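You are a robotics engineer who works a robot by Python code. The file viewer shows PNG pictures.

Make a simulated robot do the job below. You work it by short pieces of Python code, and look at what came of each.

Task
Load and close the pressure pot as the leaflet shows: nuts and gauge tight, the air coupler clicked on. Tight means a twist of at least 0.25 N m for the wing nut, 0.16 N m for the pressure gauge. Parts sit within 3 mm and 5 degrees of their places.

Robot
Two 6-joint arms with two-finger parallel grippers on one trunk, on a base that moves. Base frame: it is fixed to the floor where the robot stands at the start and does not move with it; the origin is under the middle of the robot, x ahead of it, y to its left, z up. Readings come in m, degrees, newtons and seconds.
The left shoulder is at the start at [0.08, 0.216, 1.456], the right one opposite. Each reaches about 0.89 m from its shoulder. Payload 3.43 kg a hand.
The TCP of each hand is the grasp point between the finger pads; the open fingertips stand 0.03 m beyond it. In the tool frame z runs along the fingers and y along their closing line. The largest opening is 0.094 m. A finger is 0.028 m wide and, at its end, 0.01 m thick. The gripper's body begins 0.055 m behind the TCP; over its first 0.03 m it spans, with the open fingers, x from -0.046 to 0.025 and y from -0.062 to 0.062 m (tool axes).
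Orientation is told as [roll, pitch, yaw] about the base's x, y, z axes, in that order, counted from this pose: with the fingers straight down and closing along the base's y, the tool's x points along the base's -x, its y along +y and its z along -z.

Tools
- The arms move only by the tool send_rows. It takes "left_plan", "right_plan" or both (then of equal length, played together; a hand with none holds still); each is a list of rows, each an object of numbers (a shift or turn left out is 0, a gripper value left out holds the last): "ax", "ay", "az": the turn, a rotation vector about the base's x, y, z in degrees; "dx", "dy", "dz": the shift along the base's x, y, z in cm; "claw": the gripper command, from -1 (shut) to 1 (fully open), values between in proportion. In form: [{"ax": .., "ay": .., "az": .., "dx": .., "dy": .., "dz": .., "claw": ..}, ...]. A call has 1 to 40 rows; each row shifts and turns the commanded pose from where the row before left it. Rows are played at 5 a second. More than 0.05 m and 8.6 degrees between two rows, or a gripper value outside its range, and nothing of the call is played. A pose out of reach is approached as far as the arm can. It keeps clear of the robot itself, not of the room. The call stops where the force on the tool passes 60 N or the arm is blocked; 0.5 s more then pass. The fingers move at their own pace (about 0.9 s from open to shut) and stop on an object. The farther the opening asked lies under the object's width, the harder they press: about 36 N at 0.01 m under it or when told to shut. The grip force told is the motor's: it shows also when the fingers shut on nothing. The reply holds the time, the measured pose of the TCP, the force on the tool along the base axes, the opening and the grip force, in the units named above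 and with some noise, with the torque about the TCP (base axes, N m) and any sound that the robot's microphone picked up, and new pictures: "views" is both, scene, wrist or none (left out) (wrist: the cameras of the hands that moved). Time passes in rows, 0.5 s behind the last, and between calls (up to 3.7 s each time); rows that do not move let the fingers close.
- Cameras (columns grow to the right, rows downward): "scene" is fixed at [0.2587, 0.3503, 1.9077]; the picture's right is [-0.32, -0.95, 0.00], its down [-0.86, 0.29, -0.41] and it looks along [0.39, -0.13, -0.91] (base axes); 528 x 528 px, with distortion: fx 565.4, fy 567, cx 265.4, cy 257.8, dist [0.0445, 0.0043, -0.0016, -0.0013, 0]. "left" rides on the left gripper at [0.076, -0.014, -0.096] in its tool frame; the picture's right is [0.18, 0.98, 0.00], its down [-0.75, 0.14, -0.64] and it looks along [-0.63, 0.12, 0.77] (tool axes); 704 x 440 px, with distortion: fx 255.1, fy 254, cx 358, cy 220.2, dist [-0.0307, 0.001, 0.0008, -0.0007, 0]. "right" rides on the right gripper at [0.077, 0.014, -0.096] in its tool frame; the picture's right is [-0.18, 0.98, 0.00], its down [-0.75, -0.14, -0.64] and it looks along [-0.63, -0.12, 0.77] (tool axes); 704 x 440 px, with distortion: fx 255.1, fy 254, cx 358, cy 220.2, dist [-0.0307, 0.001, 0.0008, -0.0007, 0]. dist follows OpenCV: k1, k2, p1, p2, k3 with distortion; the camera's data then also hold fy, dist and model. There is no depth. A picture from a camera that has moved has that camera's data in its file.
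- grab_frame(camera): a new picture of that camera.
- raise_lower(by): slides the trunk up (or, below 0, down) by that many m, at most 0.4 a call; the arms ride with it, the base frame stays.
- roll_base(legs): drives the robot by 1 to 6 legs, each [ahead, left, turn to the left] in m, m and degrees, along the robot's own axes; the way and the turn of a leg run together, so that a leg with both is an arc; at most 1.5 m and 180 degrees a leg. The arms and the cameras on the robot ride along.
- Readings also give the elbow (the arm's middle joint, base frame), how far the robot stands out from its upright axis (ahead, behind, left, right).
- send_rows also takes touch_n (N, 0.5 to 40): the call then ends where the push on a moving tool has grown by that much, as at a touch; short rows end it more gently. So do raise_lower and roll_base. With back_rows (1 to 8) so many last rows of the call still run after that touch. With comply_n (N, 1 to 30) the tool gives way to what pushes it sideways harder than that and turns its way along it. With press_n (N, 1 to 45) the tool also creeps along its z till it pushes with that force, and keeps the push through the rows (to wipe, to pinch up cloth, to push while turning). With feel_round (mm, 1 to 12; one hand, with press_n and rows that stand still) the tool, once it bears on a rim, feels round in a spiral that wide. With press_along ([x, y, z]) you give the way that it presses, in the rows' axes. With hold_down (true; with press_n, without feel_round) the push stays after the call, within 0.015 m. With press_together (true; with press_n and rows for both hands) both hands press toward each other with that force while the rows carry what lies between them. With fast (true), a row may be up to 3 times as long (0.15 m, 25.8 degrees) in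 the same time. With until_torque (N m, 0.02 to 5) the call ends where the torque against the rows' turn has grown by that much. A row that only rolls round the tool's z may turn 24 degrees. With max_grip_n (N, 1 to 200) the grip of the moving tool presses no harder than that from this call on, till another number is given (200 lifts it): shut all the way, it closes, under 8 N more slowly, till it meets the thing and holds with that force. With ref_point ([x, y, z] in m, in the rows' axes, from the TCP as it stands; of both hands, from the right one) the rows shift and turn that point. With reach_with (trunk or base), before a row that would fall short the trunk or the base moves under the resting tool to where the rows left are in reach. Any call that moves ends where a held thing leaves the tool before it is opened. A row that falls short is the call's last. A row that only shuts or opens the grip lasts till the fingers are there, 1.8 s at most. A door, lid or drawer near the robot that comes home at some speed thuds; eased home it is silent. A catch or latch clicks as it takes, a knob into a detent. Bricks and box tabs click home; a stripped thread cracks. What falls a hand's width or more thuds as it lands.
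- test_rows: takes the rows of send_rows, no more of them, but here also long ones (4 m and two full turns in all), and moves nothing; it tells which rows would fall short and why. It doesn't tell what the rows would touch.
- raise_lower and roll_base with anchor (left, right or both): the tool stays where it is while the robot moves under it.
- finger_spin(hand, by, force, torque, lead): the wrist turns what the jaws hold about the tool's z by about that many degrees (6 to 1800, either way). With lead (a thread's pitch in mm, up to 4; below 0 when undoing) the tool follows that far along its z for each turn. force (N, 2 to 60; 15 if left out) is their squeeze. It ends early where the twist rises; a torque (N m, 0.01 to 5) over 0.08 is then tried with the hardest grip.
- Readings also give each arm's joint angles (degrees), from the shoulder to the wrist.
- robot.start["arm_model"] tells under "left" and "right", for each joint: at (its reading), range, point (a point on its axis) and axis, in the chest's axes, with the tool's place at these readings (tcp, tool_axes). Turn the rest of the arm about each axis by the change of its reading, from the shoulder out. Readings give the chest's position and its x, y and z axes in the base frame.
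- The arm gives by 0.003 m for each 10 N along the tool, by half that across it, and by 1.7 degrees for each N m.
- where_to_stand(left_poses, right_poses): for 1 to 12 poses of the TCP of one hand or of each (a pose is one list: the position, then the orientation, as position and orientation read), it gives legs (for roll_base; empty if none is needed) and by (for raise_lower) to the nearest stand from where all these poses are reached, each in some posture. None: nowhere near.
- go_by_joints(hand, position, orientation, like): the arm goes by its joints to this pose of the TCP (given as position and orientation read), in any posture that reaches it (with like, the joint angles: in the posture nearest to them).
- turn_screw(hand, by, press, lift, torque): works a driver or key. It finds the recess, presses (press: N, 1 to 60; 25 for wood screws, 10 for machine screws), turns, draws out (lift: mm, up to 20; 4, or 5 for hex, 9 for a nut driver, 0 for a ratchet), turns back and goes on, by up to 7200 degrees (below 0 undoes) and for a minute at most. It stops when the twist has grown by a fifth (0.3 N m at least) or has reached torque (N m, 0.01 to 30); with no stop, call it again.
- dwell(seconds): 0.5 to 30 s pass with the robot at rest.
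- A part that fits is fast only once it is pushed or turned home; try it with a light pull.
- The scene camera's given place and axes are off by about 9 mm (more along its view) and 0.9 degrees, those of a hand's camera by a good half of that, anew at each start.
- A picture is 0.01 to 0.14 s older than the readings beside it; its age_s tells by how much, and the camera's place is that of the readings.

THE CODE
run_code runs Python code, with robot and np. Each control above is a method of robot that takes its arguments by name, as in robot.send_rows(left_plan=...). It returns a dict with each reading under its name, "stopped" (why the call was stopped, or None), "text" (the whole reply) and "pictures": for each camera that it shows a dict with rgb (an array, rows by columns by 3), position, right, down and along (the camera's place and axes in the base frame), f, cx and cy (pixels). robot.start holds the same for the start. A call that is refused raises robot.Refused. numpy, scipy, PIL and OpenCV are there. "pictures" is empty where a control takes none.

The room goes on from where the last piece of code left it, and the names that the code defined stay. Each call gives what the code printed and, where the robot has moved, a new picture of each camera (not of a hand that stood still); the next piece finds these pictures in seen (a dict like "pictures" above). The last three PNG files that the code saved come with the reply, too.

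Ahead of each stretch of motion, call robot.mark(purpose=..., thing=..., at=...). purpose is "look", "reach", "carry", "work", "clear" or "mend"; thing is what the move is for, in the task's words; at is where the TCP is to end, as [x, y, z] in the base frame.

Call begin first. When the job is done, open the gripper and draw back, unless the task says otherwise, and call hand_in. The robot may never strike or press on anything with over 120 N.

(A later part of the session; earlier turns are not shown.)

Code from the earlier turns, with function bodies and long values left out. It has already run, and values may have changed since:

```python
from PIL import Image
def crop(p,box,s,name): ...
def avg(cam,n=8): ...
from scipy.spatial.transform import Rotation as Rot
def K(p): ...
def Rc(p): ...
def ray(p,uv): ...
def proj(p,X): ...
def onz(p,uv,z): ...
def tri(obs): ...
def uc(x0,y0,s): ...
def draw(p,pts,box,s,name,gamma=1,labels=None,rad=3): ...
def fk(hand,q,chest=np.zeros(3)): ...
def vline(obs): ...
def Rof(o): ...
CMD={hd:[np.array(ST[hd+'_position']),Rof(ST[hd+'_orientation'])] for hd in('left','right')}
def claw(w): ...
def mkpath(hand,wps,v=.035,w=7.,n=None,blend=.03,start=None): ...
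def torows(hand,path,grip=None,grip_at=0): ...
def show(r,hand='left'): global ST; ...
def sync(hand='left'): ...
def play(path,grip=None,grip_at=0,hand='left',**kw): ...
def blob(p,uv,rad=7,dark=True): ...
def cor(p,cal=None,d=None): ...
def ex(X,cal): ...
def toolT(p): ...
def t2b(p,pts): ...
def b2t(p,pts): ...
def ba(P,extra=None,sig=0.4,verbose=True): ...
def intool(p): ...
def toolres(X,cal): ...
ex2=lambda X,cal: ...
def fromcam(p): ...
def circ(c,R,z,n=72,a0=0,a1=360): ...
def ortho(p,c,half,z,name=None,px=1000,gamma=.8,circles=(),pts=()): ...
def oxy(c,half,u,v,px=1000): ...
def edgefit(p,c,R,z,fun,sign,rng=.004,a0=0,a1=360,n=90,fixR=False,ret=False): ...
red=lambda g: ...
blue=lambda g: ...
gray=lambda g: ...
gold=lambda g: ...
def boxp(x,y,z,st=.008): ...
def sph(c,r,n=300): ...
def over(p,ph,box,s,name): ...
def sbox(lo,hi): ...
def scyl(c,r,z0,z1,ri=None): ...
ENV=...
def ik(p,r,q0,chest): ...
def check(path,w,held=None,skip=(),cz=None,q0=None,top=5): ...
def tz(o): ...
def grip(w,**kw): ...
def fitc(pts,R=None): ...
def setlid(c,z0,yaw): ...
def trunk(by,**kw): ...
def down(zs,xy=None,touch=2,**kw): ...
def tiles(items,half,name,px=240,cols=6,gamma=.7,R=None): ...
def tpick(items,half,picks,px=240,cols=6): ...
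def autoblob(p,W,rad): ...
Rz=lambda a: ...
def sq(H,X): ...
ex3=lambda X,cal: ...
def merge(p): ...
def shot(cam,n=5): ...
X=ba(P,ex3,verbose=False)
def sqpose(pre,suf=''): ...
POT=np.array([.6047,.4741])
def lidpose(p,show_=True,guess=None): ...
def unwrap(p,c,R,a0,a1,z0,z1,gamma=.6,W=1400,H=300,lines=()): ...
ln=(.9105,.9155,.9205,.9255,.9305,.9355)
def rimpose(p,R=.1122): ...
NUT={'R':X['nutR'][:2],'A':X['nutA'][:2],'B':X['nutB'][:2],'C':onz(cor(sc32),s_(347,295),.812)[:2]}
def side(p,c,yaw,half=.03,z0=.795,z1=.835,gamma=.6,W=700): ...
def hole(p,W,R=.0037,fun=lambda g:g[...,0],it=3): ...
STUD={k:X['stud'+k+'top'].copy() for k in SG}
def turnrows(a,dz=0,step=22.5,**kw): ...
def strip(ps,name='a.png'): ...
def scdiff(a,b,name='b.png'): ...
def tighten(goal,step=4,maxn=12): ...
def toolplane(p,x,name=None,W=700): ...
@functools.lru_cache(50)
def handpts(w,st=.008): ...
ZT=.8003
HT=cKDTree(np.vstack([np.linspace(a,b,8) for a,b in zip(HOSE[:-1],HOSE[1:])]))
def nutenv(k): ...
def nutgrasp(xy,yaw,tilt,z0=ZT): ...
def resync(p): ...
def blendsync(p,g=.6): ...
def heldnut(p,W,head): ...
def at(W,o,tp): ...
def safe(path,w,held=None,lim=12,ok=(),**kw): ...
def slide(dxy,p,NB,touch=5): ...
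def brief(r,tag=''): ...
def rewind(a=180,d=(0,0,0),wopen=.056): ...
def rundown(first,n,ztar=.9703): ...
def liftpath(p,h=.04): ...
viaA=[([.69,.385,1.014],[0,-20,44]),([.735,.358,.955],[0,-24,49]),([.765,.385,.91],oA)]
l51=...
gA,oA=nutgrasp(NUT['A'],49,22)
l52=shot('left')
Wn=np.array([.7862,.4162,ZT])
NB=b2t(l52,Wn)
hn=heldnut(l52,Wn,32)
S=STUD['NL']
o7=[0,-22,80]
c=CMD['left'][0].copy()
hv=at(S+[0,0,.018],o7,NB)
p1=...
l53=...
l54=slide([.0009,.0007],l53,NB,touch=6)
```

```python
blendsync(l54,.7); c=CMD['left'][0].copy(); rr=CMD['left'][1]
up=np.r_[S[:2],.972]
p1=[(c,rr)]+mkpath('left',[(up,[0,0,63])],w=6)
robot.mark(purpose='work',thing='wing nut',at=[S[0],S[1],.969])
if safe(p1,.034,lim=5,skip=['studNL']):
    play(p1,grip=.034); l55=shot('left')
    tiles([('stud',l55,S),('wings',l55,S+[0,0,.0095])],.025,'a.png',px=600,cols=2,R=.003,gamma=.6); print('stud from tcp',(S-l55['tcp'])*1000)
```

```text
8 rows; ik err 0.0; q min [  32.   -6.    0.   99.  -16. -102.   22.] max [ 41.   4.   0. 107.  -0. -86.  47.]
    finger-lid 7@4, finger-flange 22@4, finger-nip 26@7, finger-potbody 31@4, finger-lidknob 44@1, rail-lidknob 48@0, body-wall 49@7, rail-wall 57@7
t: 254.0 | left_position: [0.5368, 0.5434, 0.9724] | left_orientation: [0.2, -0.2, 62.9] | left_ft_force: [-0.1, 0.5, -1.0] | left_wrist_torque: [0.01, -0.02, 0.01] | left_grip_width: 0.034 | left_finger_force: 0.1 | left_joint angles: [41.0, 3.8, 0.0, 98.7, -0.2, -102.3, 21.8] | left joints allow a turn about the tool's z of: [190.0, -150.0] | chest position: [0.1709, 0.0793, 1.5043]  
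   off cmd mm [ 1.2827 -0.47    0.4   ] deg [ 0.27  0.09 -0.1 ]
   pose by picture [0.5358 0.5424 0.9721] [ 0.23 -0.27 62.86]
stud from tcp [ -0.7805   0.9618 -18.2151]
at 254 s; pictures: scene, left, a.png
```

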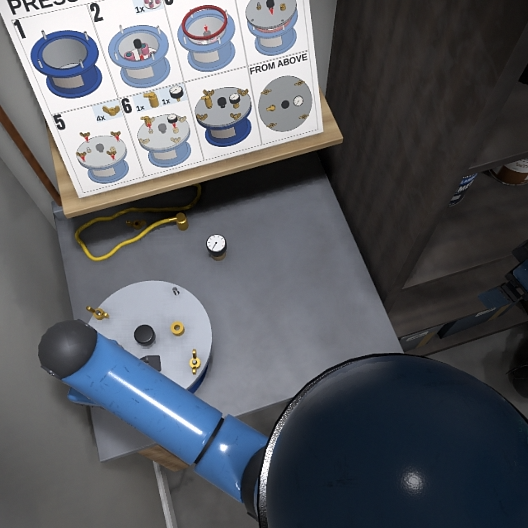

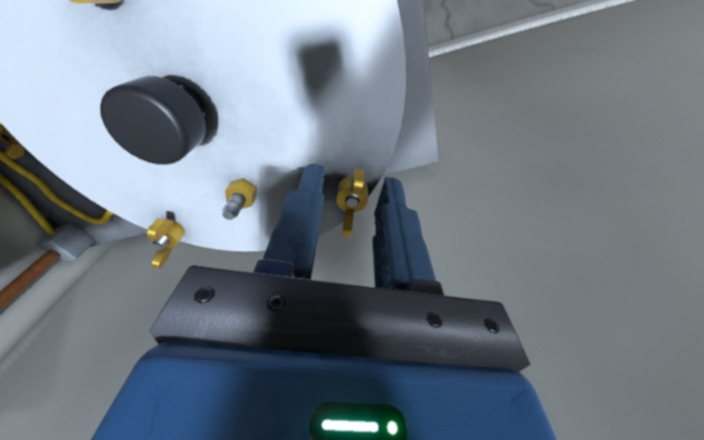

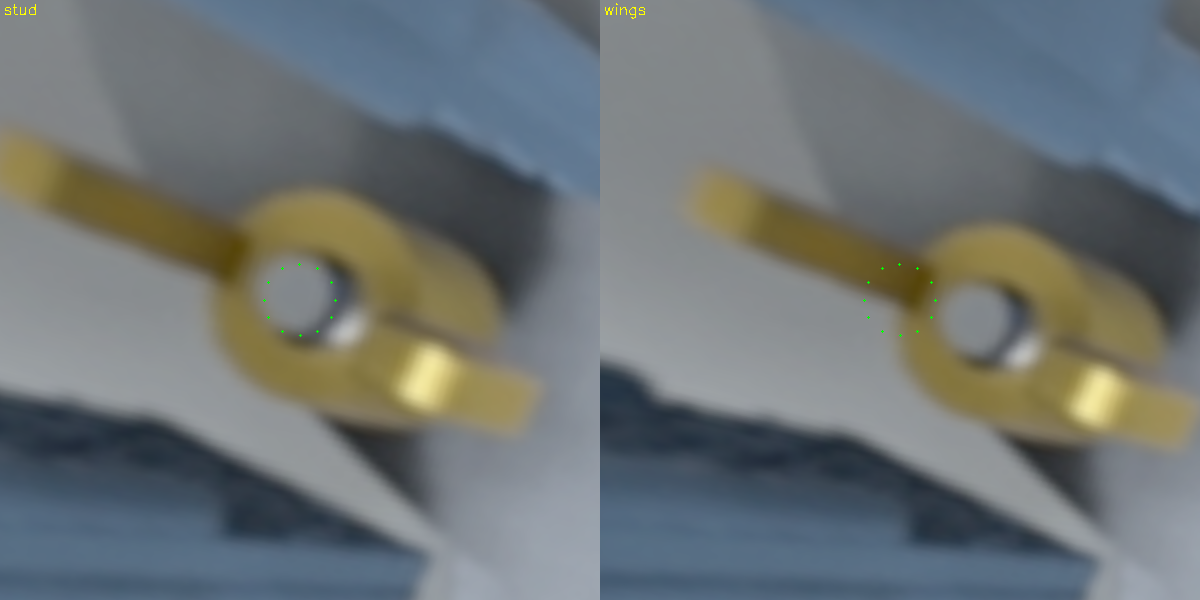

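```python
c=CMD['left'][0].copy(); rr=Rot.from_rotvec(np.radians([-.28,-.08,0]))*CMD['left'][1]
play([(c+[-.0006,.0013,0],rr)]*2,grip=0,grip_at=1)
seq=[shot('left')]; r=rundown(116,9,ztar=.9715); seq.append(shot('left')); strip(seq)
```

```text
t: 255.0 | left_position: [0.5358, 0.5455, 0.971] | left_orientation: [0.0, 0.3, 63.0] | left_ft_force: [-0.2, -0.1, 1.3] | left_wrist_torque: [-0.03, 0.02, 0.02] | left_grip_width: 0.0167 | left_finger_force: 36.0 | left_joint angles: [41.4, 4.1, 0.0, 98.0, 0.1, -102.5, 21.5] | left joints allow a turn about the tool's z of: [190.0, -150.0] | chest position: [0.1708, 0.0792, 1.5043]  
   off cmd mm [ 0.8827  0.33   -1.    ] deg [ 0.01  0.22 -0.  ]
   pose by picture [0.5347 0.5432 0.9706] [-0.02  0.35 62.81]
turn 256.9 [0.5366, 0.5441, 0.9703] [0.2, 0.3, -53.2] F [1.1, -3.5, 2.7] T [0.0, 0.03, 0.03] 0.0167  []
back 261.0 [0.5346, 0.5448, 0.9705] [0.1, 0.1, 126.8] F [-0.4, -1.1, 0.1] T [0.0, 0.01, -0.02] 0.0167  []
turn 263.5 [0.5354, 0.5445, 0.9708] [0.1, 0.2, -53.2] F [-1.2, -0.4, 3.0] T [-0.02, 0.03, 0.07] 0.0167  []
back 267.9 [0.5353, 0.5447, 0.9711] [0.1, 0.1, 127.1] F [-1.3, 0.0, 2.3] T [-0.04, 0.02, 0.02] 0.0167  []
turn 270.4 [0.5353, 0.5446, 0.9705] [0.2, 0.2, -53.2] F [-0.2, -0.2, 2.1] T [-0.06, 0.03, 0.03] 0.0167  []
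back 274.1 [0.5347, 0.5452, 0.969] [0.0, 0.2, 127.1] F [0.0, -0.3, 1.9] T [0.02, 0.02, 0.01] 0.0167  []
turn 276.6 [0.5362, 0.5443, 0.9704] [0.1, 0.1, -53.1] F [1.1, -2.5, 3.3] T [-0.01, 0.02, 0.06] 0.0167  []
back 280.5 [0.5351, 0.546, 0.9709] [0.1, 0.0, 127.0] F [-0.6, -0.7, 0.6] T [-0.03, 0.01, 0.01] 0.0167  []
turn 283.0 [0.5351, 0.5445, 0.9705] [0.0, 0.1, -53.1] F [2.2, -3.0, 2.8] T [-0.01, 0.02, 0.03] 0.0167  []
back 286.7 [0.5358, 0.5453, 0.9727] [0.1, 0.2, 126.9] F [-0.8, -0.4, 0.5] T [0.04, -0.02, 0.01] 0.0167  []
turn 289.2 [0.5353, 0.5439, 0.9717] [0.1, 0.2, -53.3] F [0.9, -2.8, 3.1] T [0.03, 0.02, 0.04] 0.0167  []
back 293.0 [0.5353, 0.5447, 0.9703] [0.0, 0.3, 127.1] F [-1.2, 0.1, 0.5] T [0.0, 0.02, 0.04] 0.0167  []
turn 295.5 [0.5348, 0.5438, 0.9708] [0.0, 0.1, -53.4] F [-0.6, -2.1, 3.3] T [0.01, 0.04, 0.07] 0.0167  []
back 299.4 [0.5346, 0.5459, 0.9719] [0.2, 0.2, 127.1] F [-0.5, 0.2, 1.3] T [-0.02, 0.03, 0.0] 0.0167  []
turn 301.9 [0.5357, 0.5442, 0.9718] [-0.1, 0.1, -53.4] F [0.5, -3.0, 3.0] T [-0.08, 0.01, 0.02] 0.0167  []
back 305.8 [0.5344, 0.5451, 0.9728] [0.2, 0.4, 127.1] F [-0.5, 0.9, 0.9] T [0.01, 0.04, 0.0] 0.0167  []
turn 307.4 [0.5345, 0.545, 0.9724] [0.1, 0.2, 54.6] F [-0.1, -0.6, 0.8] T [0.0, -0.09, -0.1] 0.0166 stopped in row 5 (left hand): the torque grew by the amount asked; the []
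   pose by picture [0.5339 0.5431 0.9723] [ 0.1   0.41 54.67]
at 307 s; pictures: scene, left, a.png
```

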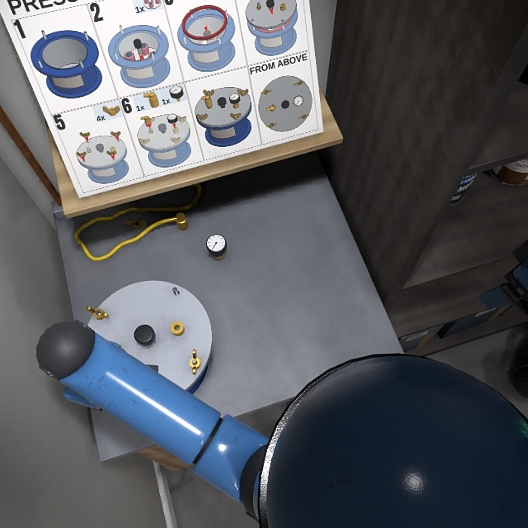

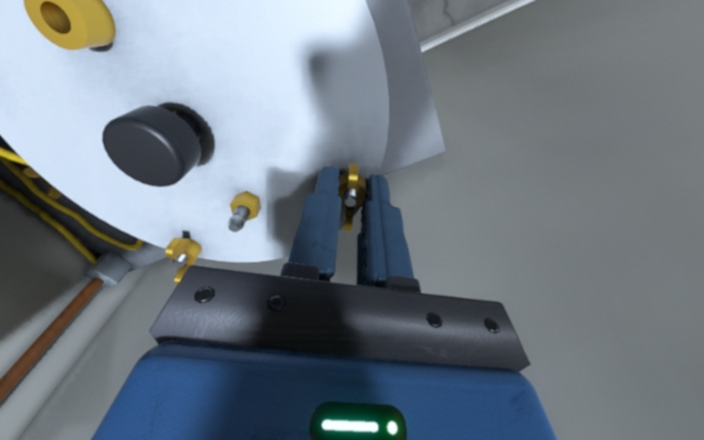

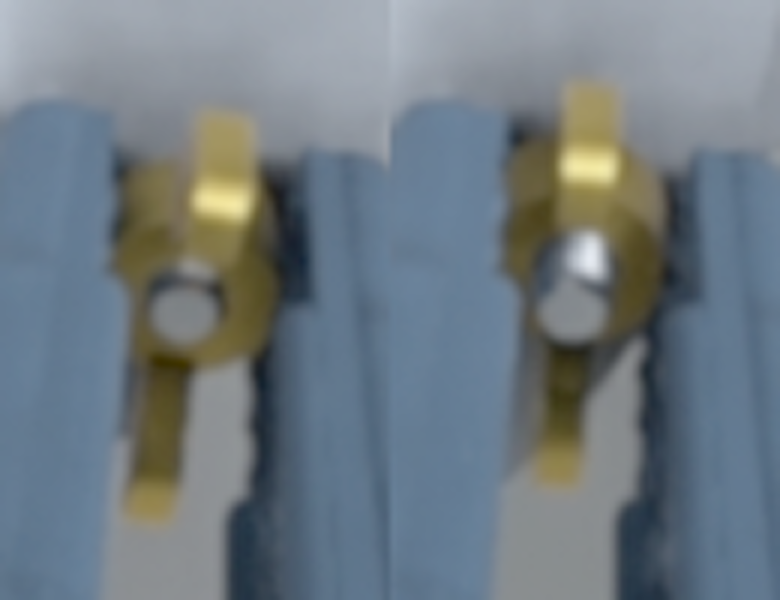

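```python
import inspect
robot.mark(purpose="work",thing="wing nut",at=[0.5345,0.544,0.9724])
r=brief(robot.send_rows(left_plan=turnrows(-28,step=7)+turnrows(-10,step=3.4),until_torque=.45))
```

```text
 309.9 [0.5345, 0.545, 0.9723] [-0.1, 0.5, 17.6] F [-0.5, -1.1, 0.3] T [-0.11, 0.12, 0.38] 0.0156  []
at 310 s; pictures: scene, left
```

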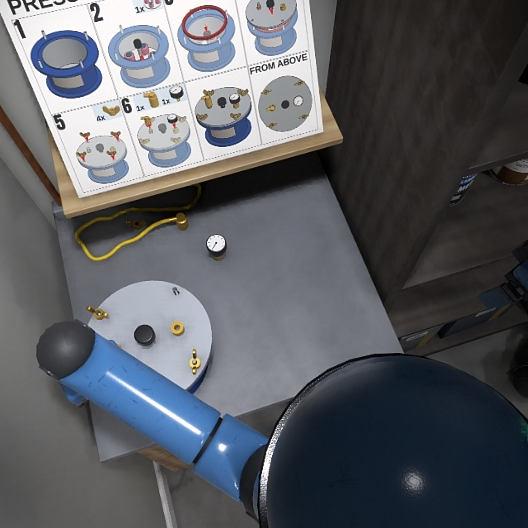

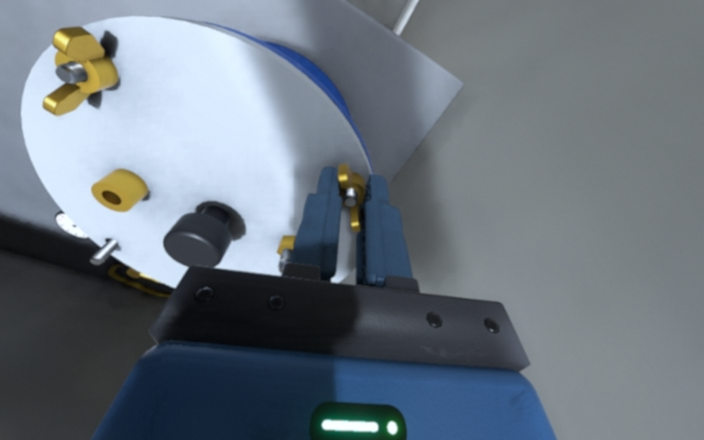

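```python
r=brief(robot.dwell(seconds=0.5))
print(r['text'])
print(CMD)
print(list(ENV.keys()))
print(STUD,NUT)
print(X)
```

```text
310.4 [0.5345, 0.545, 0.9723] [-0.1, 0.4, 17.3] F [-0.6, -1.6, 1.0] T [0.18, -0.2, 0.26] 0.0156  []
t: 310.4
left_position: [0.5345, 0.545, 0.9723]
left_orientation: [-0.1, 0.4, 17.3]
left_ft_force: [-0.6, -1.6, 1.0]
left_mean force: [-0.33, -0.33, 0.65]
left_wrist_torque: [0.18, -0.2, 0.26]
left_grip_width: 0.0156
left_finger_force: 36.1
left_joint angles: [41.2, 4.1, 0.0, 98.2, -0.1, -102.7, -24.0]
left_elbow: [0.2957, 0.3368, 1.1443]
right_position: [0.4808, -0.1368, 1.0274]
right_orientation: [0.1, -12.1, 20.0]
right_ft_force: [0.2, 0.3, -0.1]
right_mean force: [0.08, 0.0, -0.01]
right_wrist_torque: [-0.03, 0.01, 0.0]
right_grip_width: 0.0943
right_finger_force: 0.0
right_joint angles: [4.2, -25.4, 0.0, 134.2, 5.0, -97.8, -23.0]
right_elbow: [0.1276, -0.1267, 1.1621]
trunk travel left (down, up): [-0.836, 0.004]
robot x, y, heading: [0.1696, 0.0771, -0.1]
stands out: [0.42, 0.375, 0.521, 0.374]
chest position: [0.1702, 0.0781, 1.5034]
chest axes: [[1.0, 0.0, 0.0], [0.0, 1.0, 0.0], [0.0, 0.0, 1.0]]
{'left': [array([0.5349, 0.5452, 0.972 ]), Rotation.from_matrix(array([[ 0.454 , -0.891 , -0.0014],
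                            [ 0.891 ,  0.454 ,  0.0049],
                            [-0.0037, -0.0035,  1.    ]]))], 'right': [array([ 0.4775, -0.1372,  0.9797]), Rotation.from_matrix(array([[ 0.9179, -0.344 , -0.1979],
                            [ 0.3359,  0.939 , -0.0743],
                            [ 0.2113,  0.0017,  0.9774]]))]}
['table', 'shelf', 'leaflet', 'cab', 'wall', 'flange', 'potbody', 'potfoot', 'lid', 'lidknob', 'port', 'nip', 'gauge', 'coupler', 'studNR', 'studNL', 'studFL', 'studFR', 'righthand', 'nutNR', 'hose', 'nutC', 'nutFL']
{'NR': array([0.5349, 0.4049, 0.9541]), 'NL': array([0.5355, 0.5439, 0.954 ]), 'FL': array([0.6744, 0.5433, 0.9542]), 'FR': array([0.6739, 0.4043, 0.9541])} {'R': array([0.5242, 0.0442]), 'A': array([0.7856, 0.4158]), 'B': array([0.7962, 0.3637]), 'C': array([0.9095, 0.4519])}
{'holeNR': array([0.5547, 0.151 , 0.8101]), 'holeNL': array([0.551 , 0.2899, 0.8101]), 'holeFR': array([0.6937, 0.1546, 0.8101]), 'holeFL': array([0.69  , 0.2936, 0.8101]), 'knob': array([0.6216, 0.2219, 0.8461]), 'nip': array([0.567 , 0.2207, 0.8355]), 'port': array([0.6764, 0.2238, 0.8259]), 'nutR': array([0.5242, 0.0442, 0.8124]), 'cornerR': array([0.4537, 0.0159, 0.8004]), 'cornerL': array([0.456 , 0.6222, 0.8005]), 'gauge': array([0.789 , 0.3036, 0.8543]), 'studNLbase': array([0.5354, 0.5439, 0.9201]), 'studNLtop': array([0.5355, 0.5439, 0.954 ]), 'shelfLbot': array([0.7903, 0.5326, 1.0864]), 'shelfLtop': array([0.7905, 0.5328, 1.1011]), 'trayknobtop': array([0.8888, 0.1425, 0.8974]), 'moldN': array([0.8432, 0.1433, 0.8352]), 'moldL': array([0.8879, 0.1891, 0.8365]), 'moldR': array([0.8888, 0.0964, 0.8356]), 'studFRtop': array([0.6739, 0.4043, 0.9541]), 'studFRbase': array([0.6739, 0.4043, 0.9202]), 'studFLtop': array([0.6744, 0.5433, 0.9542]), 'studFLbase':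 array([0.6744, 0.5433, 0.9201]), 'studNRtop': array([0.5349, 0.4049, 0.9541]), 'studNRbase': array([0.5349, 0.4049, 0.9202]), 'nutB': array([0.7957, 0.3638, 0.8125]), 'nutA': array([0.7862, 0.4161, 0.8118]), 'couptop': array([0.8778, 0.3576, 0.842 ]), 'shelfRbot': array([0.7885, 0.0536, 1.0866]), 'shelfRtop': array([0.7892, 0.0535, 1.1005]), 'h2FL': array([0.6279, 0.3166, 0.8101]), 'h2FR': array([0.6334, 0.1778, 0.8101]), 'h2NR': array([0.4945, 0.1723, 0.8101]), 'h2NL': array([0.4891, 0.3112, 0.8101]), 'tip': array([0.0136, 0.0008, 0.0286]), 'scrA': array([ 0.0226,  0.0402, -0.064 ]), 'scrB': array([ 0.0225,  0.0221, -0.0639])}
at 310 s; pictures: scene
```

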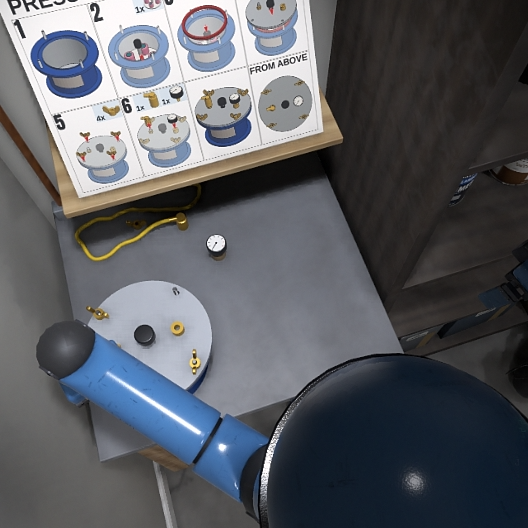

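```python
r=tighten(.335,step=4,maxn=6)
```

```text
[-0.1, 0.3, 13.6] [-0.16, 0.09, 0.48] [3.0, -0.5, 0.9] 0.0156 None []
at 311 s; pictures: scene, left
```

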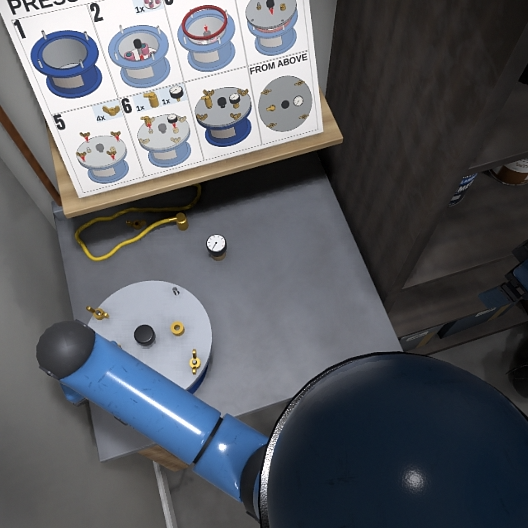

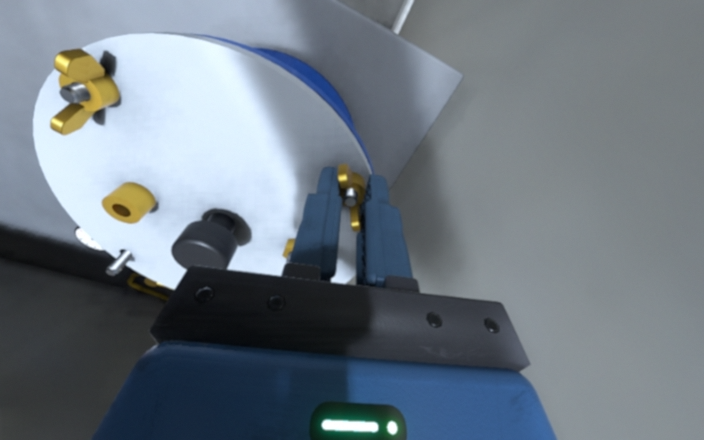

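```python
ENV['nutNL']=scyl(STUD['NL'],.024,.935,.96)
p=shot('left',2); resync(p)
print(p['tcp'],p['ori'])
import dis
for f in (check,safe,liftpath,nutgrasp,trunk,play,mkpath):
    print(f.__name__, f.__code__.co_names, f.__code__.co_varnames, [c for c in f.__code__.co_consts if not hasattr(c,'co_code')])
print(nutgrasp(NUT['C'],45,29))
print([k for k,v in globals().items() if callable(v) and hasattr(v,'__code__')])
pr=shot('right',2)
from PIL import Image
Image.fromarray(np.clip(pr['rgb'],0,255).astype('uint8')).save('r.png')
```

```text
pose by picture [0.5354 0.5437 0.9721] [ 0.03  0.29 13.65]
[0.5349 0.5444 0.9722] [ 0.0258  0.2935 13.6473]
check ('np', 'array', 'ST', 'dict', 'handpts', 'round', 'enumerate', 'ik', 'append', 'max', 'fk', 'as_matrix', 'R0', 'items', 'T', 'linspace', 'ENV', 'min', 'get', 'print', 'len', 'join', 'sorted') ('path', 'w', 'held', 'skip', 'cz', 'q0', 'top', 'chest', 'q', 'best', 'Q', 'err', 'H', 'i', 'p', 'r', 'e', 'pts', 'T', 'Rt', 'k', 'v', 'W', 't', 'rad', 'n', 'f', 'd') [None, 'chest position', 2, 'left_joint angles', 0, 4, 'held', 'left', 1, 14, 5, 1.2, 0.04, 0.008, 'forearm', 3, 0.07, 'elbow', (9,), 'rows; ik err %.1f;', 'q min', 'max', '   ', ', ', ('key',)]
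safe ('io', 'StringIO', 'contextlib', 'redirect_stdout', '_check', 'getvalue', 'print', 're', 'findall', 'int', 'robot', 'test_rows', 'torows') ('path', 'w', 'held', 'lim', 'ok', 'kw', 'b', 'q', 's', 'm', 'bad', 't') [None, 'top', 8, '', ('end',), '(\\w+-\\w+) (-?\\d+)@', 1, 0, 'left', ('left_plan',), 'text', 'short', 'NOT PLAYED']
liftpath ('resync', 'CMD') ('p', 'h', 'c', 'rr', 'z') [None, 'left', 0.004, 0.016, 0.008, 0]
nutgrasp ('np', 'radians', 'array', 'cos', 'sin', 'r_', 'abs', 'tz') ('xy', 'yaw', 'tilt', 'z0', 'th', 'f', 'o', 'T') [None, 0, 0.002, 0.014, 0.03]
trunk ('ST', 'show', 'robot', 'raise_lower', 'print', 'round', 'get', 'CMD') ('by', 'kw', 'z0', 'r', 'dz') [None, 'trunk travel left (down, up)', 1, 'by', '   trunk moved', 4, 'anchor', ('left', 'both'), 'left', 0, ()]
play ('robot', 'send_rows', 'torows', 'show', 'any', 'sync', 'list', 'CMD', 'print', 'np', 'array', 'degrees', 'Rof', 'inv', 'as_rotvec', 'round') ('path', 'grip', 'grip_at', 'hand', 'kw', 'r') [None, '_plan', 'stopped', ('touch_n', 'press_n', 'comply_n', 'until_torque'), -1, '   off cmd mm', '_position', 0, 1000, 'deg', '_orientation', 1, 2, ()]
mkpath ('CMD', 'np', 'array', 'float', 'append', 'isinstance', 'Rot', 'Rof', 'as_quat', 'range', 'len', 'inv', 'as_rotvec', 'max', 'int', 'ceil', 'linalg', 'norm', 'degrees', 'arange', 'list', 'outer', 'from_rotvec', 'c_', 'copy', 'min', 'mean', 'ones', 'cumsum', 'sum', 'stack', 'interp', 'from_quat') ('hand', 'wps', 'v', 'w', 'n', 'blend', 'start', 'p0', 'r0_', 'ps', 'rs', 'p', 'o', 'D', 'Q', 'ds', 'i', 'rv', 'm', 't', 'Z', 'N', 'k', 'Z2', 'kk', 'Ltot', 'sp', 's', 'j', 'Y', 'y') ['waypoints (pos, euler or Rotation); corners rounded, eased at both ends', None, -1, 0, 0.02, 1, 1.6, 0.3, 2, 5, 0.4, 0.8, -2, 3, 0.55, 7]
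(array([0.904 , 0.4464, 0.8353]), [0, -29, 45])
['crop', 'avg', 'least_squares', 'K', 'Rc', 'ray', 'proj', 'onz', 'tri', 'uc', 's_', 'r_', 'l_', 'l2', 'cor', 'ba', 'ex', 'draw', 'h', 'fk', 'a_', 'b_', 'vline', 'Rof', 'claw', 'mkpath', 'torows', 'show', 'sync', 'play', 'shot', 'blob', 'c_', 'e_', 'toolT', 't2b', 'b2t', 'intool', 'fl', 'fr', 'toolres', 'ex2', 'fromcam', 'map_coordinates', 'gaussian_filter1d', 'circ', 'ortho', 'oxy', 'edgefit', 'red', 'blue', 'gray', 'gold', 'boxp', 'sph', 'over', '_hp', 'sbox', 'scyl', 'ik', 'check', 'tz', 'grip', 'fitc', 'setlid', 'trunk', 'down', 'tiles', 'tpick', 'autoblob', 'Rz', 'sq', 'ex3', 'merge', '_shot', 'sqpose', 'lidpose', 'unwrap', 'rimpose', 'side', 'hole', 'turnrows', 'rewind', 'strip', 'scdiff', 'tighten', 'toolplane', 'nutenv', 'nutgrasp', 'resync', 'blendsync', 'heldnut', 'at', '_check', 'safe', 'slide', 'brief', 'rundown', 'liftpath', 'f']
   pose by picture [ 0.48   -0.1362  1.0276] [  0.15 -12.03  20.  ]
at 311 s; pictures: r.png
```

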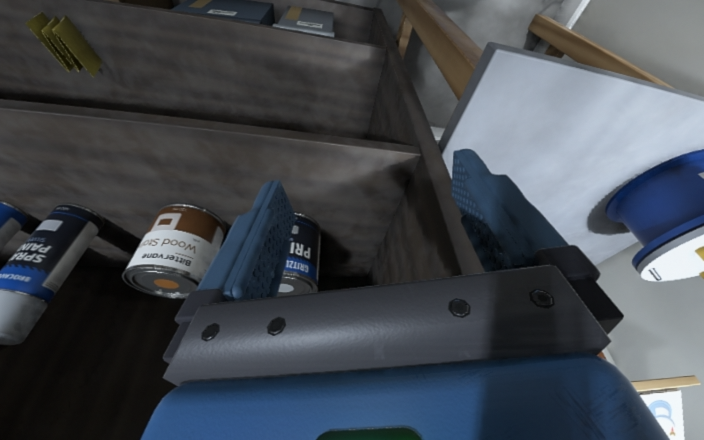

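```python
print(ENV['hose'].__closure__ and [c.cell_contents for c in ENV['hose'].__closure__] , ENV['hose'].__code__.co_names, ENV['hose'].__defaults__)
for cz in (1.32,1.36,1.40):
  for yaw,tilt in ((45,29),(50,31),(55,33),(55,36),(60,38)):
    g,o=nutgrasp(NUT['C'],yaw,tilt)
    print(cz,yaw,tilt,end=' ')
    check([(g,Rof(o))],.032,skip=('nutC','table'),cz=cz,top=4)
```

```text
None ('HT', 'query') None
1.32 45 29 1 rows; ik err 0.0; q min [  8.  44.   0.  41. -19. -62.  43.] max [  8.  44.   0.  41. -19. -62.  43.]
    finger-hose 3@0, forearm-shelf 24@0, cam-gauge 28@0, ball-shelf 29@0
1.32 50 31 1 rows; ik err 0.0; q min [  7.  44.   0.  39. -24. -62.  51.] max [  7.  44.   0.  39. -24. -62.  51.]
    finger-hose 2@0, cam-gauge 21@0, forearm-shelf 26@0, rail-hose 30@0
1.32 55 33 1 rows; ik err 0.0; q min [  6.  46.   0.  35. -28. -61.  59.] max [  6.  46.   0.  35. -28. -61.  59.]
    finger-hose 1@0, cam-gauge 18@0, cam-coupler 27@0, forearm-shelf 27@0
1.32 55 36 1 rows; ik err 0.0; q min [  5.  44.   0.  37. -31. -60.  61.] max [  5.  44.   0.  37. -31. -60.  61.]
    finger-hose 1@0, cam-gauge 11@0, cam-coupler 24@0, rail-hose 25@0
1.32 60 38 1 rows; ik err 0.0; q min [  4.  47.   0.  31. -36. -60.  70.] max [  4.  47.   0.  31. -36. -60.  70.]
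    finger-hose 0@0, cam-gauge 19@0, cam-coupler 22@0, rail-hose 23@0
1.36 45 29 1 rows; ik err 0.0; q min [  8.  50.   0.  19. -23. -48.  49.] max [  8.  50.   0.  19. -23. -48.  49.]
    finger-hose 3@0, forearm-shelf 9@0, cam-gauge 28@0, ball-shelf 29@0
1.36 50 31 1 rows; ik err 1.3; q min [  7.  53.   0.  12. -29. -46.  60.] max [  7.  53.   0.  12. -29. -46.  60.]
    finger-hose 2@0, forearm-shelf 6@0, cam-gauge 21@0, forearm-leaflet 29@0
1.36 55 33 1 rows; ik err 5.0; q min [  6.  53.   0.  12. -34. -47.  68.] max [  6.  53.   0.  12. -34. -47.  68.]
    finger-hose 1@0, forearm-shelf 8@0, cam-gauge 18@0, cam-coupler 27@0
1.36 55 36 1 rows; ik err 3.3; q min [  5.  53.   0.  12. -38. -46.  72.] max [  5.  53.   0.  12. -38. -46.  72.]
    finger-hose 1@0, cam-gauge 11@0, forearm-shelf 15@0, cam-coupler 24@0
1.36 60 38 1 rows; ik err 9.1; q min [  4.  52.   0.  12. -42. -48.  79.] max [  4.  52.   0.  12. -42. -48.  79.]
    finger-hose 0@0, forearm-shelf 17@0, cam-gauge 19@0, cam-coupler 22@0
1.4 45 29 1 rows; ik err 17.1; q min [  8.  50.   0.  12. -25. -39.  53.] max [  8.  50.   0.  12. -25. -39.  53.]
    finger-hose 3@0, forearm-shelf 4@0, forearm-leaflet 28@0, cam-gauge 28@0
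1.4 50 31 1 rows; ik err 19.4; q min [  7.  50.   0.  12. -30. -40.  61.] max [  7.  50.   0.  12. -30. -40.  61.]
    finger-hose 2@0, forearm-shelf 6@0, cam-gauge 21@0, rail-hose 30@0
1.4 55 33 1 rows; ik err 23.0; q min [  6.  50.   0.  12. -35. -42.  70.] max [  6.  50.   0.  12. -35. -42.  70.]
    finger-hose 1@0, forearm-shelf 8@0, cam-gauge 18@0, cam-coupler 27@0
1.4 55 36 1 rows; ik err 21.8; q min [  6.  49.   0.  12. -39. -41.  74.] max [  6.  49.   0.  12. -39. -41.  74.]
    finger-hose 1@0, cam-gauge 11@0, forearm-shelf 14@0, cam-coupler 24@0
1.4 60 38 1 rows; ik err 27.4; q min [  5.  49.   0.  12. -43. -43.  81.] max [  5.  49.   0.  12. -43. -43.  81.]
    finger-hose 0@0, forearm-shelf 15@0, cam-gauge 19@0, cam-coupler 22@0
at 311 s; pictures: none, as the robot has not moved
```

```python
oC=[0,-30,50]
P1=np.array([.705,.345,1.112])
wp=liftpath(p)
print(wp)
p1=mkpath('left',wp,v=.012,w=5,blend=.004)
p2=mkpath('left',[([.56,.50,1.06],[0,-5,20]),(P1,oC)],start=p1[-1])
check(p1,.032,skip=('nutNL','studNL'))
check(p2,.032)
for cz in (1.50,1.45,1.40,1.36,1.32):
    check([(P1+[0,0,cz-1.504],Rof(oC))],.032,cz=cz)
g,o=nutgrasp(NUT['C'],50,30)
P2=P1-[0,0,.184]
p3=mkpath('left',[([.79,.395,.89],[0,-30,50]),(g+[-.02,-.008,.022],[0,-30,50])],start=(P2,Rof(oC)))
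check(p3,.032,cz=1.32,top=8)
print(np.round(HT.data[::8],3))
```

```text
[(array([0.5349, 0.5444, 0.9722]), Rotation.from_matrix(array([[ 0.9719, -0.2355,  0.0049],
                            [ 0.2355,  0.9719,  0.0018],
                            [-0.0052, -0.0006,  1.    ]]))), (array([0.5349, 0.5444, 0.9762]), Rotation.from_matrix(array([[ 0.9719, -0.2355,  0.0049],
                            [ 0.2355,  0.9719,  0.0018],
                            [-0.0052, -0.0006,  1.    ]]))), (array([0.5349, 0.5444, 0.9882]), Rotation.from_matrix(array([[ 0.9719, -0.2355,  0.0049],
                            [ 0.2355,  0.9719,  0.0018],
                            [-0.0052, -0.0006,  1.    ]]))), (array([0.5349, 0.5444, 1.0042]), Rotation.from_matrix(array([[ 0.9719, -0.2355,  0.0049],
                            [ 0.2355,  0.9719,  0.0018],
                            [-0.0052, -0.0006,  1.    ]]))), (array([0.5349, 0.5444, 1.0122]), Rotation.from_matrix(array([[ 0.9719, -0.2355,  0.0049],
                            [ 0.2355,  0.9719,  0.0018],
                            [-0.0052, -0.0006,  1.    ]])))]
5 rows; ik err 0.0; q min [  41.    4.    0.   99.   -0. -110.  -28.] max [  41.    5.    0.  105.   -0. -104.  -28.]
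    finger-lid 12@0, finger-flange 28@0, finger-potbody 37@0, finger-nip 40@0, finger-lidknob 48@0
10 rows; ik err 0.0; q min [  -4.    2.    0.  107.  -24. -113.  -25.] max [  40.   10.    0.  119.    1. -102.   45.]
    finger-nutNL 31@0, finger-studNL 39@0, finger-lidknob 45@1, finger-shelf 46@9, finger-nip 48@0
1 rows; ik err 0.0; q min [  -4.   10.    0.  112.  -24. -102.   45.] max [  -4.   10.    0.  112.  -24. -102.   45.]
    finger-shelf 46@0, finger-leaflet 69@0, rail-leaflet 72@0, body-leaflet 78@0, rail-shelf 83@0
1 rows; ik err 0.0; q min [  -4.   10.    0.  112.  -24. -102.   45.] max [  -4.   10.    0.  112.  -24. -102.   45.]
    rail-shelf 53@0, finger-shelf 56@0, body-shelf 66@0, rail-leaflet 72@0, body-leaflet 78@0
1 rows; ik err 0.0; q min [  -4.   10.    0.  112.  -24. -102.   45.] max [  -4.   10.    0.  112.  -24. -102.   45.]
    finger-studFR 44@0, finger-lid 47@0, rail-shelf 53@0, body-shelf 56@0, finger-flange 61@0
1 rows; ik err 0.0; q min [  -4.   10.    0.  112.  -24. -102.   45.] max [  -4.   10.    0.  112.  -24. -102.   45.]
    finger-lid 23@0, finger-flange 29@0, finger-studFR 31@0, finger-potbody 60@0, body-shelf 65@0
1 rows; ik err 0.0; q min [  -4.   10.    0.  112.  -24. -102.   45.] max [  -4.   10.    0.  112.  -24. -102.   45.]
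    finger-lid 16@0, finger-flange 17@0, finger-studFR 27@0, rail-lid 39@0, rail-studFR 46@0
8 rows; ik err 0.0; q min [  -3.   11.    0.   54.  -24. -100.   44.] max [  7.  38.   0. 109. -21. -71.  47.]
    forearm-shelf -2@5, ball-shelf -1@5, finger-hose 1@6, finger-nutC 1@7, finger-lid 19@0, finger-flange 19@0, ball-leaflet 19@5, forearm-leaflet 19@5
[[0.882 0.367 0.836]
 [0.884 0.402 0.835]
 [0.884 0.427 0.822]
 [0.88  0.447 0.81 ]
 [0.877 0.468 0.805]
 [0.875 0.492 0.805]
 [0.861 0.52  0.805]
 [0.856 0.544 0.805]
 [0.868 0.564 0.805]
 [0.904 0.578 0.805]
 [0.93  0.582 0.805]
 [0.946 0.56  0.805]
 [0.953 0.534 0.805]
 [0.945 0.504 0.805]
 [0.954 0.46  0.805]
 [0.944 0.432 0.805]
 [0.931 0.396 0.805]
 [0.922 0.356 0.805]
 [0.918 0.332 0.805]
 [0.936 0.308 0.805]]
at 311 s; pictures: none, as the robot has not moved
```

```python
oA=[0,-38,50]
P1=np.array([.715,.335,1.112]);P2=P1-[0,0,.184]
for cz in (1.50,1.45,1.40,1.36,1.32):
    check([(P1+[0,0,cz-1.504],Rof(oA))],.032,cz=cz)
TIP=np.array([0,0,.03])
gt=g+tz(o)*.03
print(gt)
for tl in (36,38,40):
  for h in (.026,.03):
    oA=[0,-tl,50]
    hv=gt+[-.004,-.002,h]-tz(oA)*.03
    p3=mkpath('left',[([.79,.40,.89],oA),(hv+[-.04,-.008,.002],oA),(hv,oA)],start=(P2,Rof(oA)),v=.012)
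    print(tl,h,hv)
    check(p3,.032,cz=1.32,top=8)
    p4=mkpath('left',[(g,o)],start=p3[-1],v=.006,w=3)
    check(p4,.032,cz=1.32,top=8,skip=('nutC','table'))
```

```text
1 rows; ik err 0.0; q min [ -8.   9.   0. 110. -32. -96.  48.] max [ -8.   9.   0. 110. -32. -96.  48.]
    finger-shelf 34@0, finger-leaflet 57@0, rail-leaflet 67@0, body-leaflet 75@0, rail-shelf 77@0
1 rows; ik err 0.0; q min [ -8.   9.   0. 110. -32. -96.  48.] max [ -8.   9.   0. 110. -32. -96.  48.]
    finger-shelf 46@0, rail-shelf 48@0, body-shelf 63@0, rail-leaflet 67@0, finger-leaflet 73@0
1 rows; ik err 0.0; q min [ -8.   9.   0. 110. -32. -96.  48.] max [ -8.   9.   0. 110. -32. -96.  48.]
    rail-shelf 49@0, body-shelf 53@0, finger-studFR 55@0, finger-lid 56@0, finger-flange 68@0
1 rows; ik err 0.0; q min [ -8.   9.   0. 110. -32. -96.  48.] max [ -8.   9.   0. 110. -32. -96.  48.]
    finger-lid 37@0, finger-flange 41@0, finger-studFR 44@0, body-shelf 64@0, rail-shelf 68@0
1 rows; ik err 0.0; q min [ -8.   9.   0. 110. -32. -96.  48.] max [ -8.   9.   0. 110. -32. -96.  48.]
    finger-lid 30@0, finger-flange 31@0, finger-studFR 41@0, rail-lid 46@0, finger-gauge 52@0
[0.914  0.4572 0.8093]
36 0.026 [0.8987 0.4417 0.8596]
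21 rows; ik err 0.0; q min [ -7.  10.   0.  52. -30. -97.  46.] max [  6.  39.   0. 109. -26. -66.  50.]
    finger-hose 1@16, finger-nutC 3@18, ball-shelf 14@15, forearm-shelf 15@15, rail-lid 25@6, forearm-nutNR 25@15, finger-table 27@20, cam-gauge 27@17
6 rows; ik err 0.0; q min [  6.  39.   0.  38. -26. -65.  50.] max [  7.  45.   0.  51. -23. -62.  50.]
    finger-hose 2@5, forearm-shelf 20@0, ball-shelf 20@0, cam-gauge 24@5, rail-hose 31@5, cam-coupler 32@5, ball-leaflet 35@0, forearm-leaflet 35@0
36 0.03 [0.8987 0.4417 0.8636]
21 rows; ik err 0.0; q min [ -7.  10.   0.  53. -30. -97.  45.] max [  6.  39.   0. 109. -26. -66.  50.]
    finger-hose 4@16, finger-nutC 7@18, ball-shelf 11@15, forearm-shelf 12@15, rail-lid 25@6, forearm-nutNR 26@15, rail-flange 27@7, ball-leaflet 29@18
7 rows; ik err 0.0; q min [  6.  39.   0.  38. -26. -66.  50.] max [  7.  45.   0.  52. -23. -62.  50.]
    finger-hose 2@6, ball-shelf 16@0, forearm-shelf 16@0, cam-gauge 24@6, rail-hose 31@6, ball-leaflet 31@0, forearm-leaflet 32@0, cam-coupler 32@6
38 0.026 [0.8981 0.4411 0.8589]
21 rows; ik err 0.0; q min [ -8.   9.   0.  53. -32. -95.  46.] max [  5.  38.   0. 110. -28. -64.  52.]
    finger-hose 1@16, finger-nutC 3@18, ball-shelf 20@15, forearm-shelf 21@15, cam-gauge 22@18, rail-lid 24@6, forearm-nutNR 26@15, finger-table 26@20
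6 rows; ik err 0.0; q min [  5.  38.   0.  38. -28. -64.  50.] max [  7.  45.   0.  52. -23. -62.  51.]
    finger-hose 2@5, cam-gauge 23@2, forearm-shelf 23@5, ball-shelf 24@0, rail-hose 31@5, cam-coupler 32@5, rail-coupler 36@5, forearm-nutNR 39@0
38 0.03 [0.8981 0.4411 0.8629]
21 rows; ik err 0.0; q min [ -8.   9.   0.  53. -32. -95.  46.] max [  5.  38.   0. 110. -28. -65.  51.]
    finger-hose 4@16, finger-nutC 7@18, ball-shelf 17@15, forearm-shelf 18@16, rail-lid 24@6, cam-gauge 26@17, forearm-nutNR 26@15, rail-flange 27@7
7 rows; ik err 0.0; q min [  5.  38.   0.  38. -28. -65.  50.] max [  7.  45.   0.  53. -23. -62.  51.]
    finger-hose 2@6, ball-shelf 20@0, forearm-shelf 21@0, cam-gauge 24@6, rail-hose 31@6, cam-coupler 32@6, ball-leaflet 35@0, rail-coupler 36@6
40 0.026 [0.8976 0.4405 0.8583]
21 rows; ik err 0.0; q min [ -9.   8.   0.  53. -33. -94.  47.] max [  5.  37.   0. 110. -29. -63.  53.]
    finger-hose 1@16, finger-nutC 2@18, cam-gauge 16@18, rail-lid 24@6, finger-table 26@20, ball-shelf 26@16, rail-flange 27@7, forearm-shelf 27@16
6 rows; ik err 0.0; q min [  5.  37.   0.  38. -30. -63.  50.] max [  7.  45.   0.  52. -23. -62.  53.]
    finger-hose 2@5, cam-gauge 18@0, forearm-shelf 23@5, ball-shelf 29@0, rail-hose 31@5, cam-coupler 32@5, rail-coupler 36@5, forearm-nutNR 38@0
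40 0.03 [0.8976 0.4405 0.8623]
21 rows; ik err 0.0; q min [ -9.   8.   0.  54. -33. -94.  47.] max [  5.  37.   0. 110. -29. -64.  52.]
    finger-hose 4@16, finger-nutC 6@18, cam-gauge 20@18, ball-shelf 23@16, forearm-shelf 23@16, rail-lid 24@6, rail-flange 27@7, forearm-nutNR 27@15
7 rows; ik err 0.0; q min [  5.  37.   0.  38. -30. -64.  50.] max [  7.  45.   0.  53. -23. -62.  52.]
    finger-hose 2@6, cam-gauge 21@0, forearm-shelf 23@6, ball-shelf 25@0, rail-hose 31@6, cam-coupler 32@6, rail-coupler 36@6, forearm-nutNR 38@0
at 311 s; pictures: none, as the robot has not moved
```

```python
oA=[0,-40,50]
P1=np.array([.712,.332,1.112])
robot.mark(purpose="clear",thing="wing nut",at=[0.535,0.544,1.012])
p1=liftpath(p)
r=play(p1,grip=.032)
p2=mkpath('left',[([.56,.50,1.06],[0,-5,20]),(P1,oA)])
robot.mark(purpose="reach",thing="wing nut",at=list(g))
if not r['stopped'] and safe(p2,.032):
    r=play(p2)
```

```text
t: 312.9 | left_position: [0.5352, 0.5439, 1.0123] | left_orientation: [0.0, 0.3, 12.6] | left_ft_force: [-0.3, -0.7, -0.7] | left_wrist_torque: [0.03, 0.0, -0.01] | left_grip_width: 0.0317 | left_finger_force: 0.1 | left_joint angles: [41.4, 5.0, 0.0, 104.4, -0.1, -109.8, -28.8] | left joints allow a turn about the tool's z of: [140.0, -200.0] | chest position: [0.1701, 0.0782, 1.5055]  
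   off cmd mm [ 0.2572 -0.4505  0.0913] deg [ 0.04  0.01 -1.02]
11 rows; ik err 0.0; q min [  -9.    1.    0.  106.  -34. -112.  -25.] max [ 40.   8.   0. 120.   1. -94.  50.]
    finger-nutNL 31@0, finger-shelf 37@10, finger-studNL 38@0, finger-lidknob 45@1, finger-nip 48@0, rail-wall 56@0, finger-lid 56@0, body-wall 57@0
t: 315.5 | left_position: [0.7136, 0.3329, 1.1121] | left_orientation: [0.7, -39.9, 49.1] | left_ft_force: [0.5, 0.3, 0.0] | left_wrist_torque: [0.01, 0.01, 0.04] | left_grip_width: 0.0317 | left_finger_force: 0.0 | left_joint angles: [-9.4, 7.9, 0.0, 110.6, -33.8, -94.7, 48.6] | left joints allow a turn about the tool's z of: [220.0, -120.0] | chest position: [0.1704, 0.078, 1.5055]  
   off cmd mm [1.6 0.9 0.1] deg [ 0.27  0.47 -0.45]
at 315 s; pictures: scene, left
```

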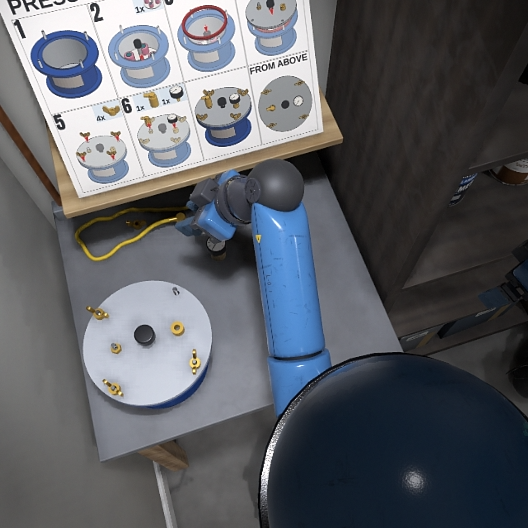

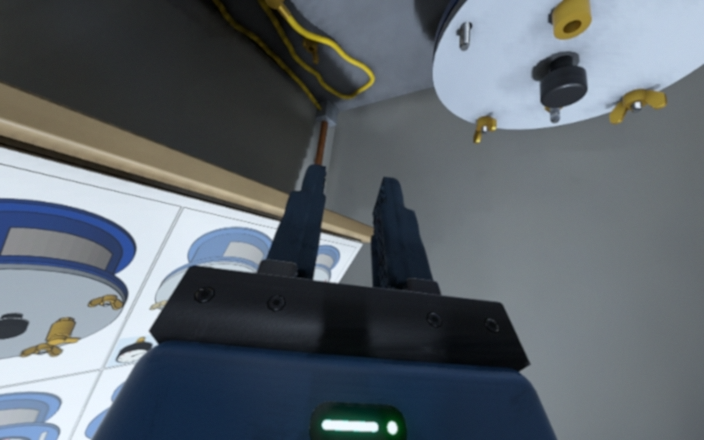

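```python
pA=shot('left',3)
r=trunk(-.185)
pB=shot('left',4)
print(r['right_position'],r['right_ft_force'])
```

```text
pose by picture [0.7115 0.3319 1.1122] [  0.85 -39.92  49.03]
t: 318.3 | left_position: [0.7125, 0.3329, 0.9291] | left_orientation: [0.6, -39.9, 49.0] | left_ft_force: [0.1, 0.2, -0.4] | left_wrist_torque: [-0.02, -0.02, 0.0] | left_grip_width: 0.0317 | left_finger_force: 0.0 | left_joint angles: [-9.2, 7.9, 0.0, 110.7, -33.6, -94.6, 48.4] | chest position: [0.1692, 0.0783, 1.3192]  
   trunk moved -0.185 [-0.651, 0.189]
   pose by picture [0.7119 0.332  0.928 ] [  0.62 -39.94  49.09]
[0.4804, -0.136, 0.8433] [-0.4, 0.2, 0.1]
at 318 s; pictures: scene, right, left
```

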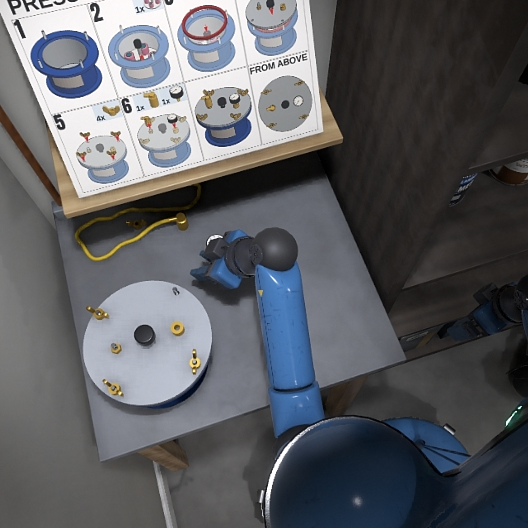

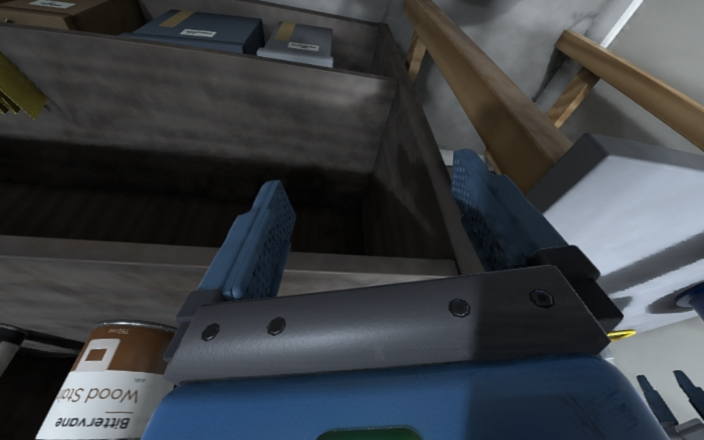

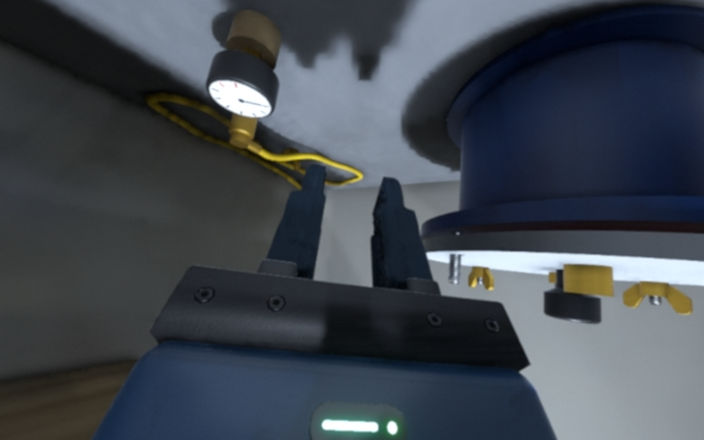

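```python
blendsync(pB,.9)
hv=gt+[-.004,-.002,.034]-tz(oA)*.03
p3=mkpath('left',[([.79,.385,.895],oA),(hv+[-.05,-.018,.006],oA)],v=.028)
if safe(p3,.032,lim=8):
    r=play(p3)
    pC=shot('left',4)
    tiles([('nutC',pC,np.r_[NUT['C'],.8123]),('nutC top',pC,np.r_[NUT['C'],.8243])],.05,'t.png',px=500,gamma=.6)
```

```text
8 rows; ik err 0.0; q min [ -8.   9.   0.  73. -33. -93.  48.] max [  3.  27.   0. 109. -30. -72.  49.]
    finger-hose 10@7, ball-shelf 20@7, forearm-shelf 21@7, cam-gauge 27@7, forearm-nutNR 31@7, finger-lid 31@0, rail-lid 32@2, finger-flange 32@0
t: 320.3 | left_position: [0.8475, 0.423, 0.8718] | left_orientation: [0.3, -39.9, 49.9] | left_ft_force: [0.0, -0.6, -0.8] | left_wrist_torque: [-0.01, 0.0, -0.01] | left_grip_width: 0.0317 | left_finger_force: 0.0 | left_joint angles: [3.1, 26.4, 0.0, 73.2, -29.7, -72.4, 49.1] | left joints allow a turn about the tool's z of: [220.0, -120.0] | chest position: [0.1697, 0.0784, 1.3191]  
   off cmd mm [-0.1109  0.5324 -0.4813] deg [0.07 0.24 0.09]
   pose by picture [0.845  0.4244 0.8709] [  0.37 -40.    49.9 ]
at 320 s; pictures: scene, left
```

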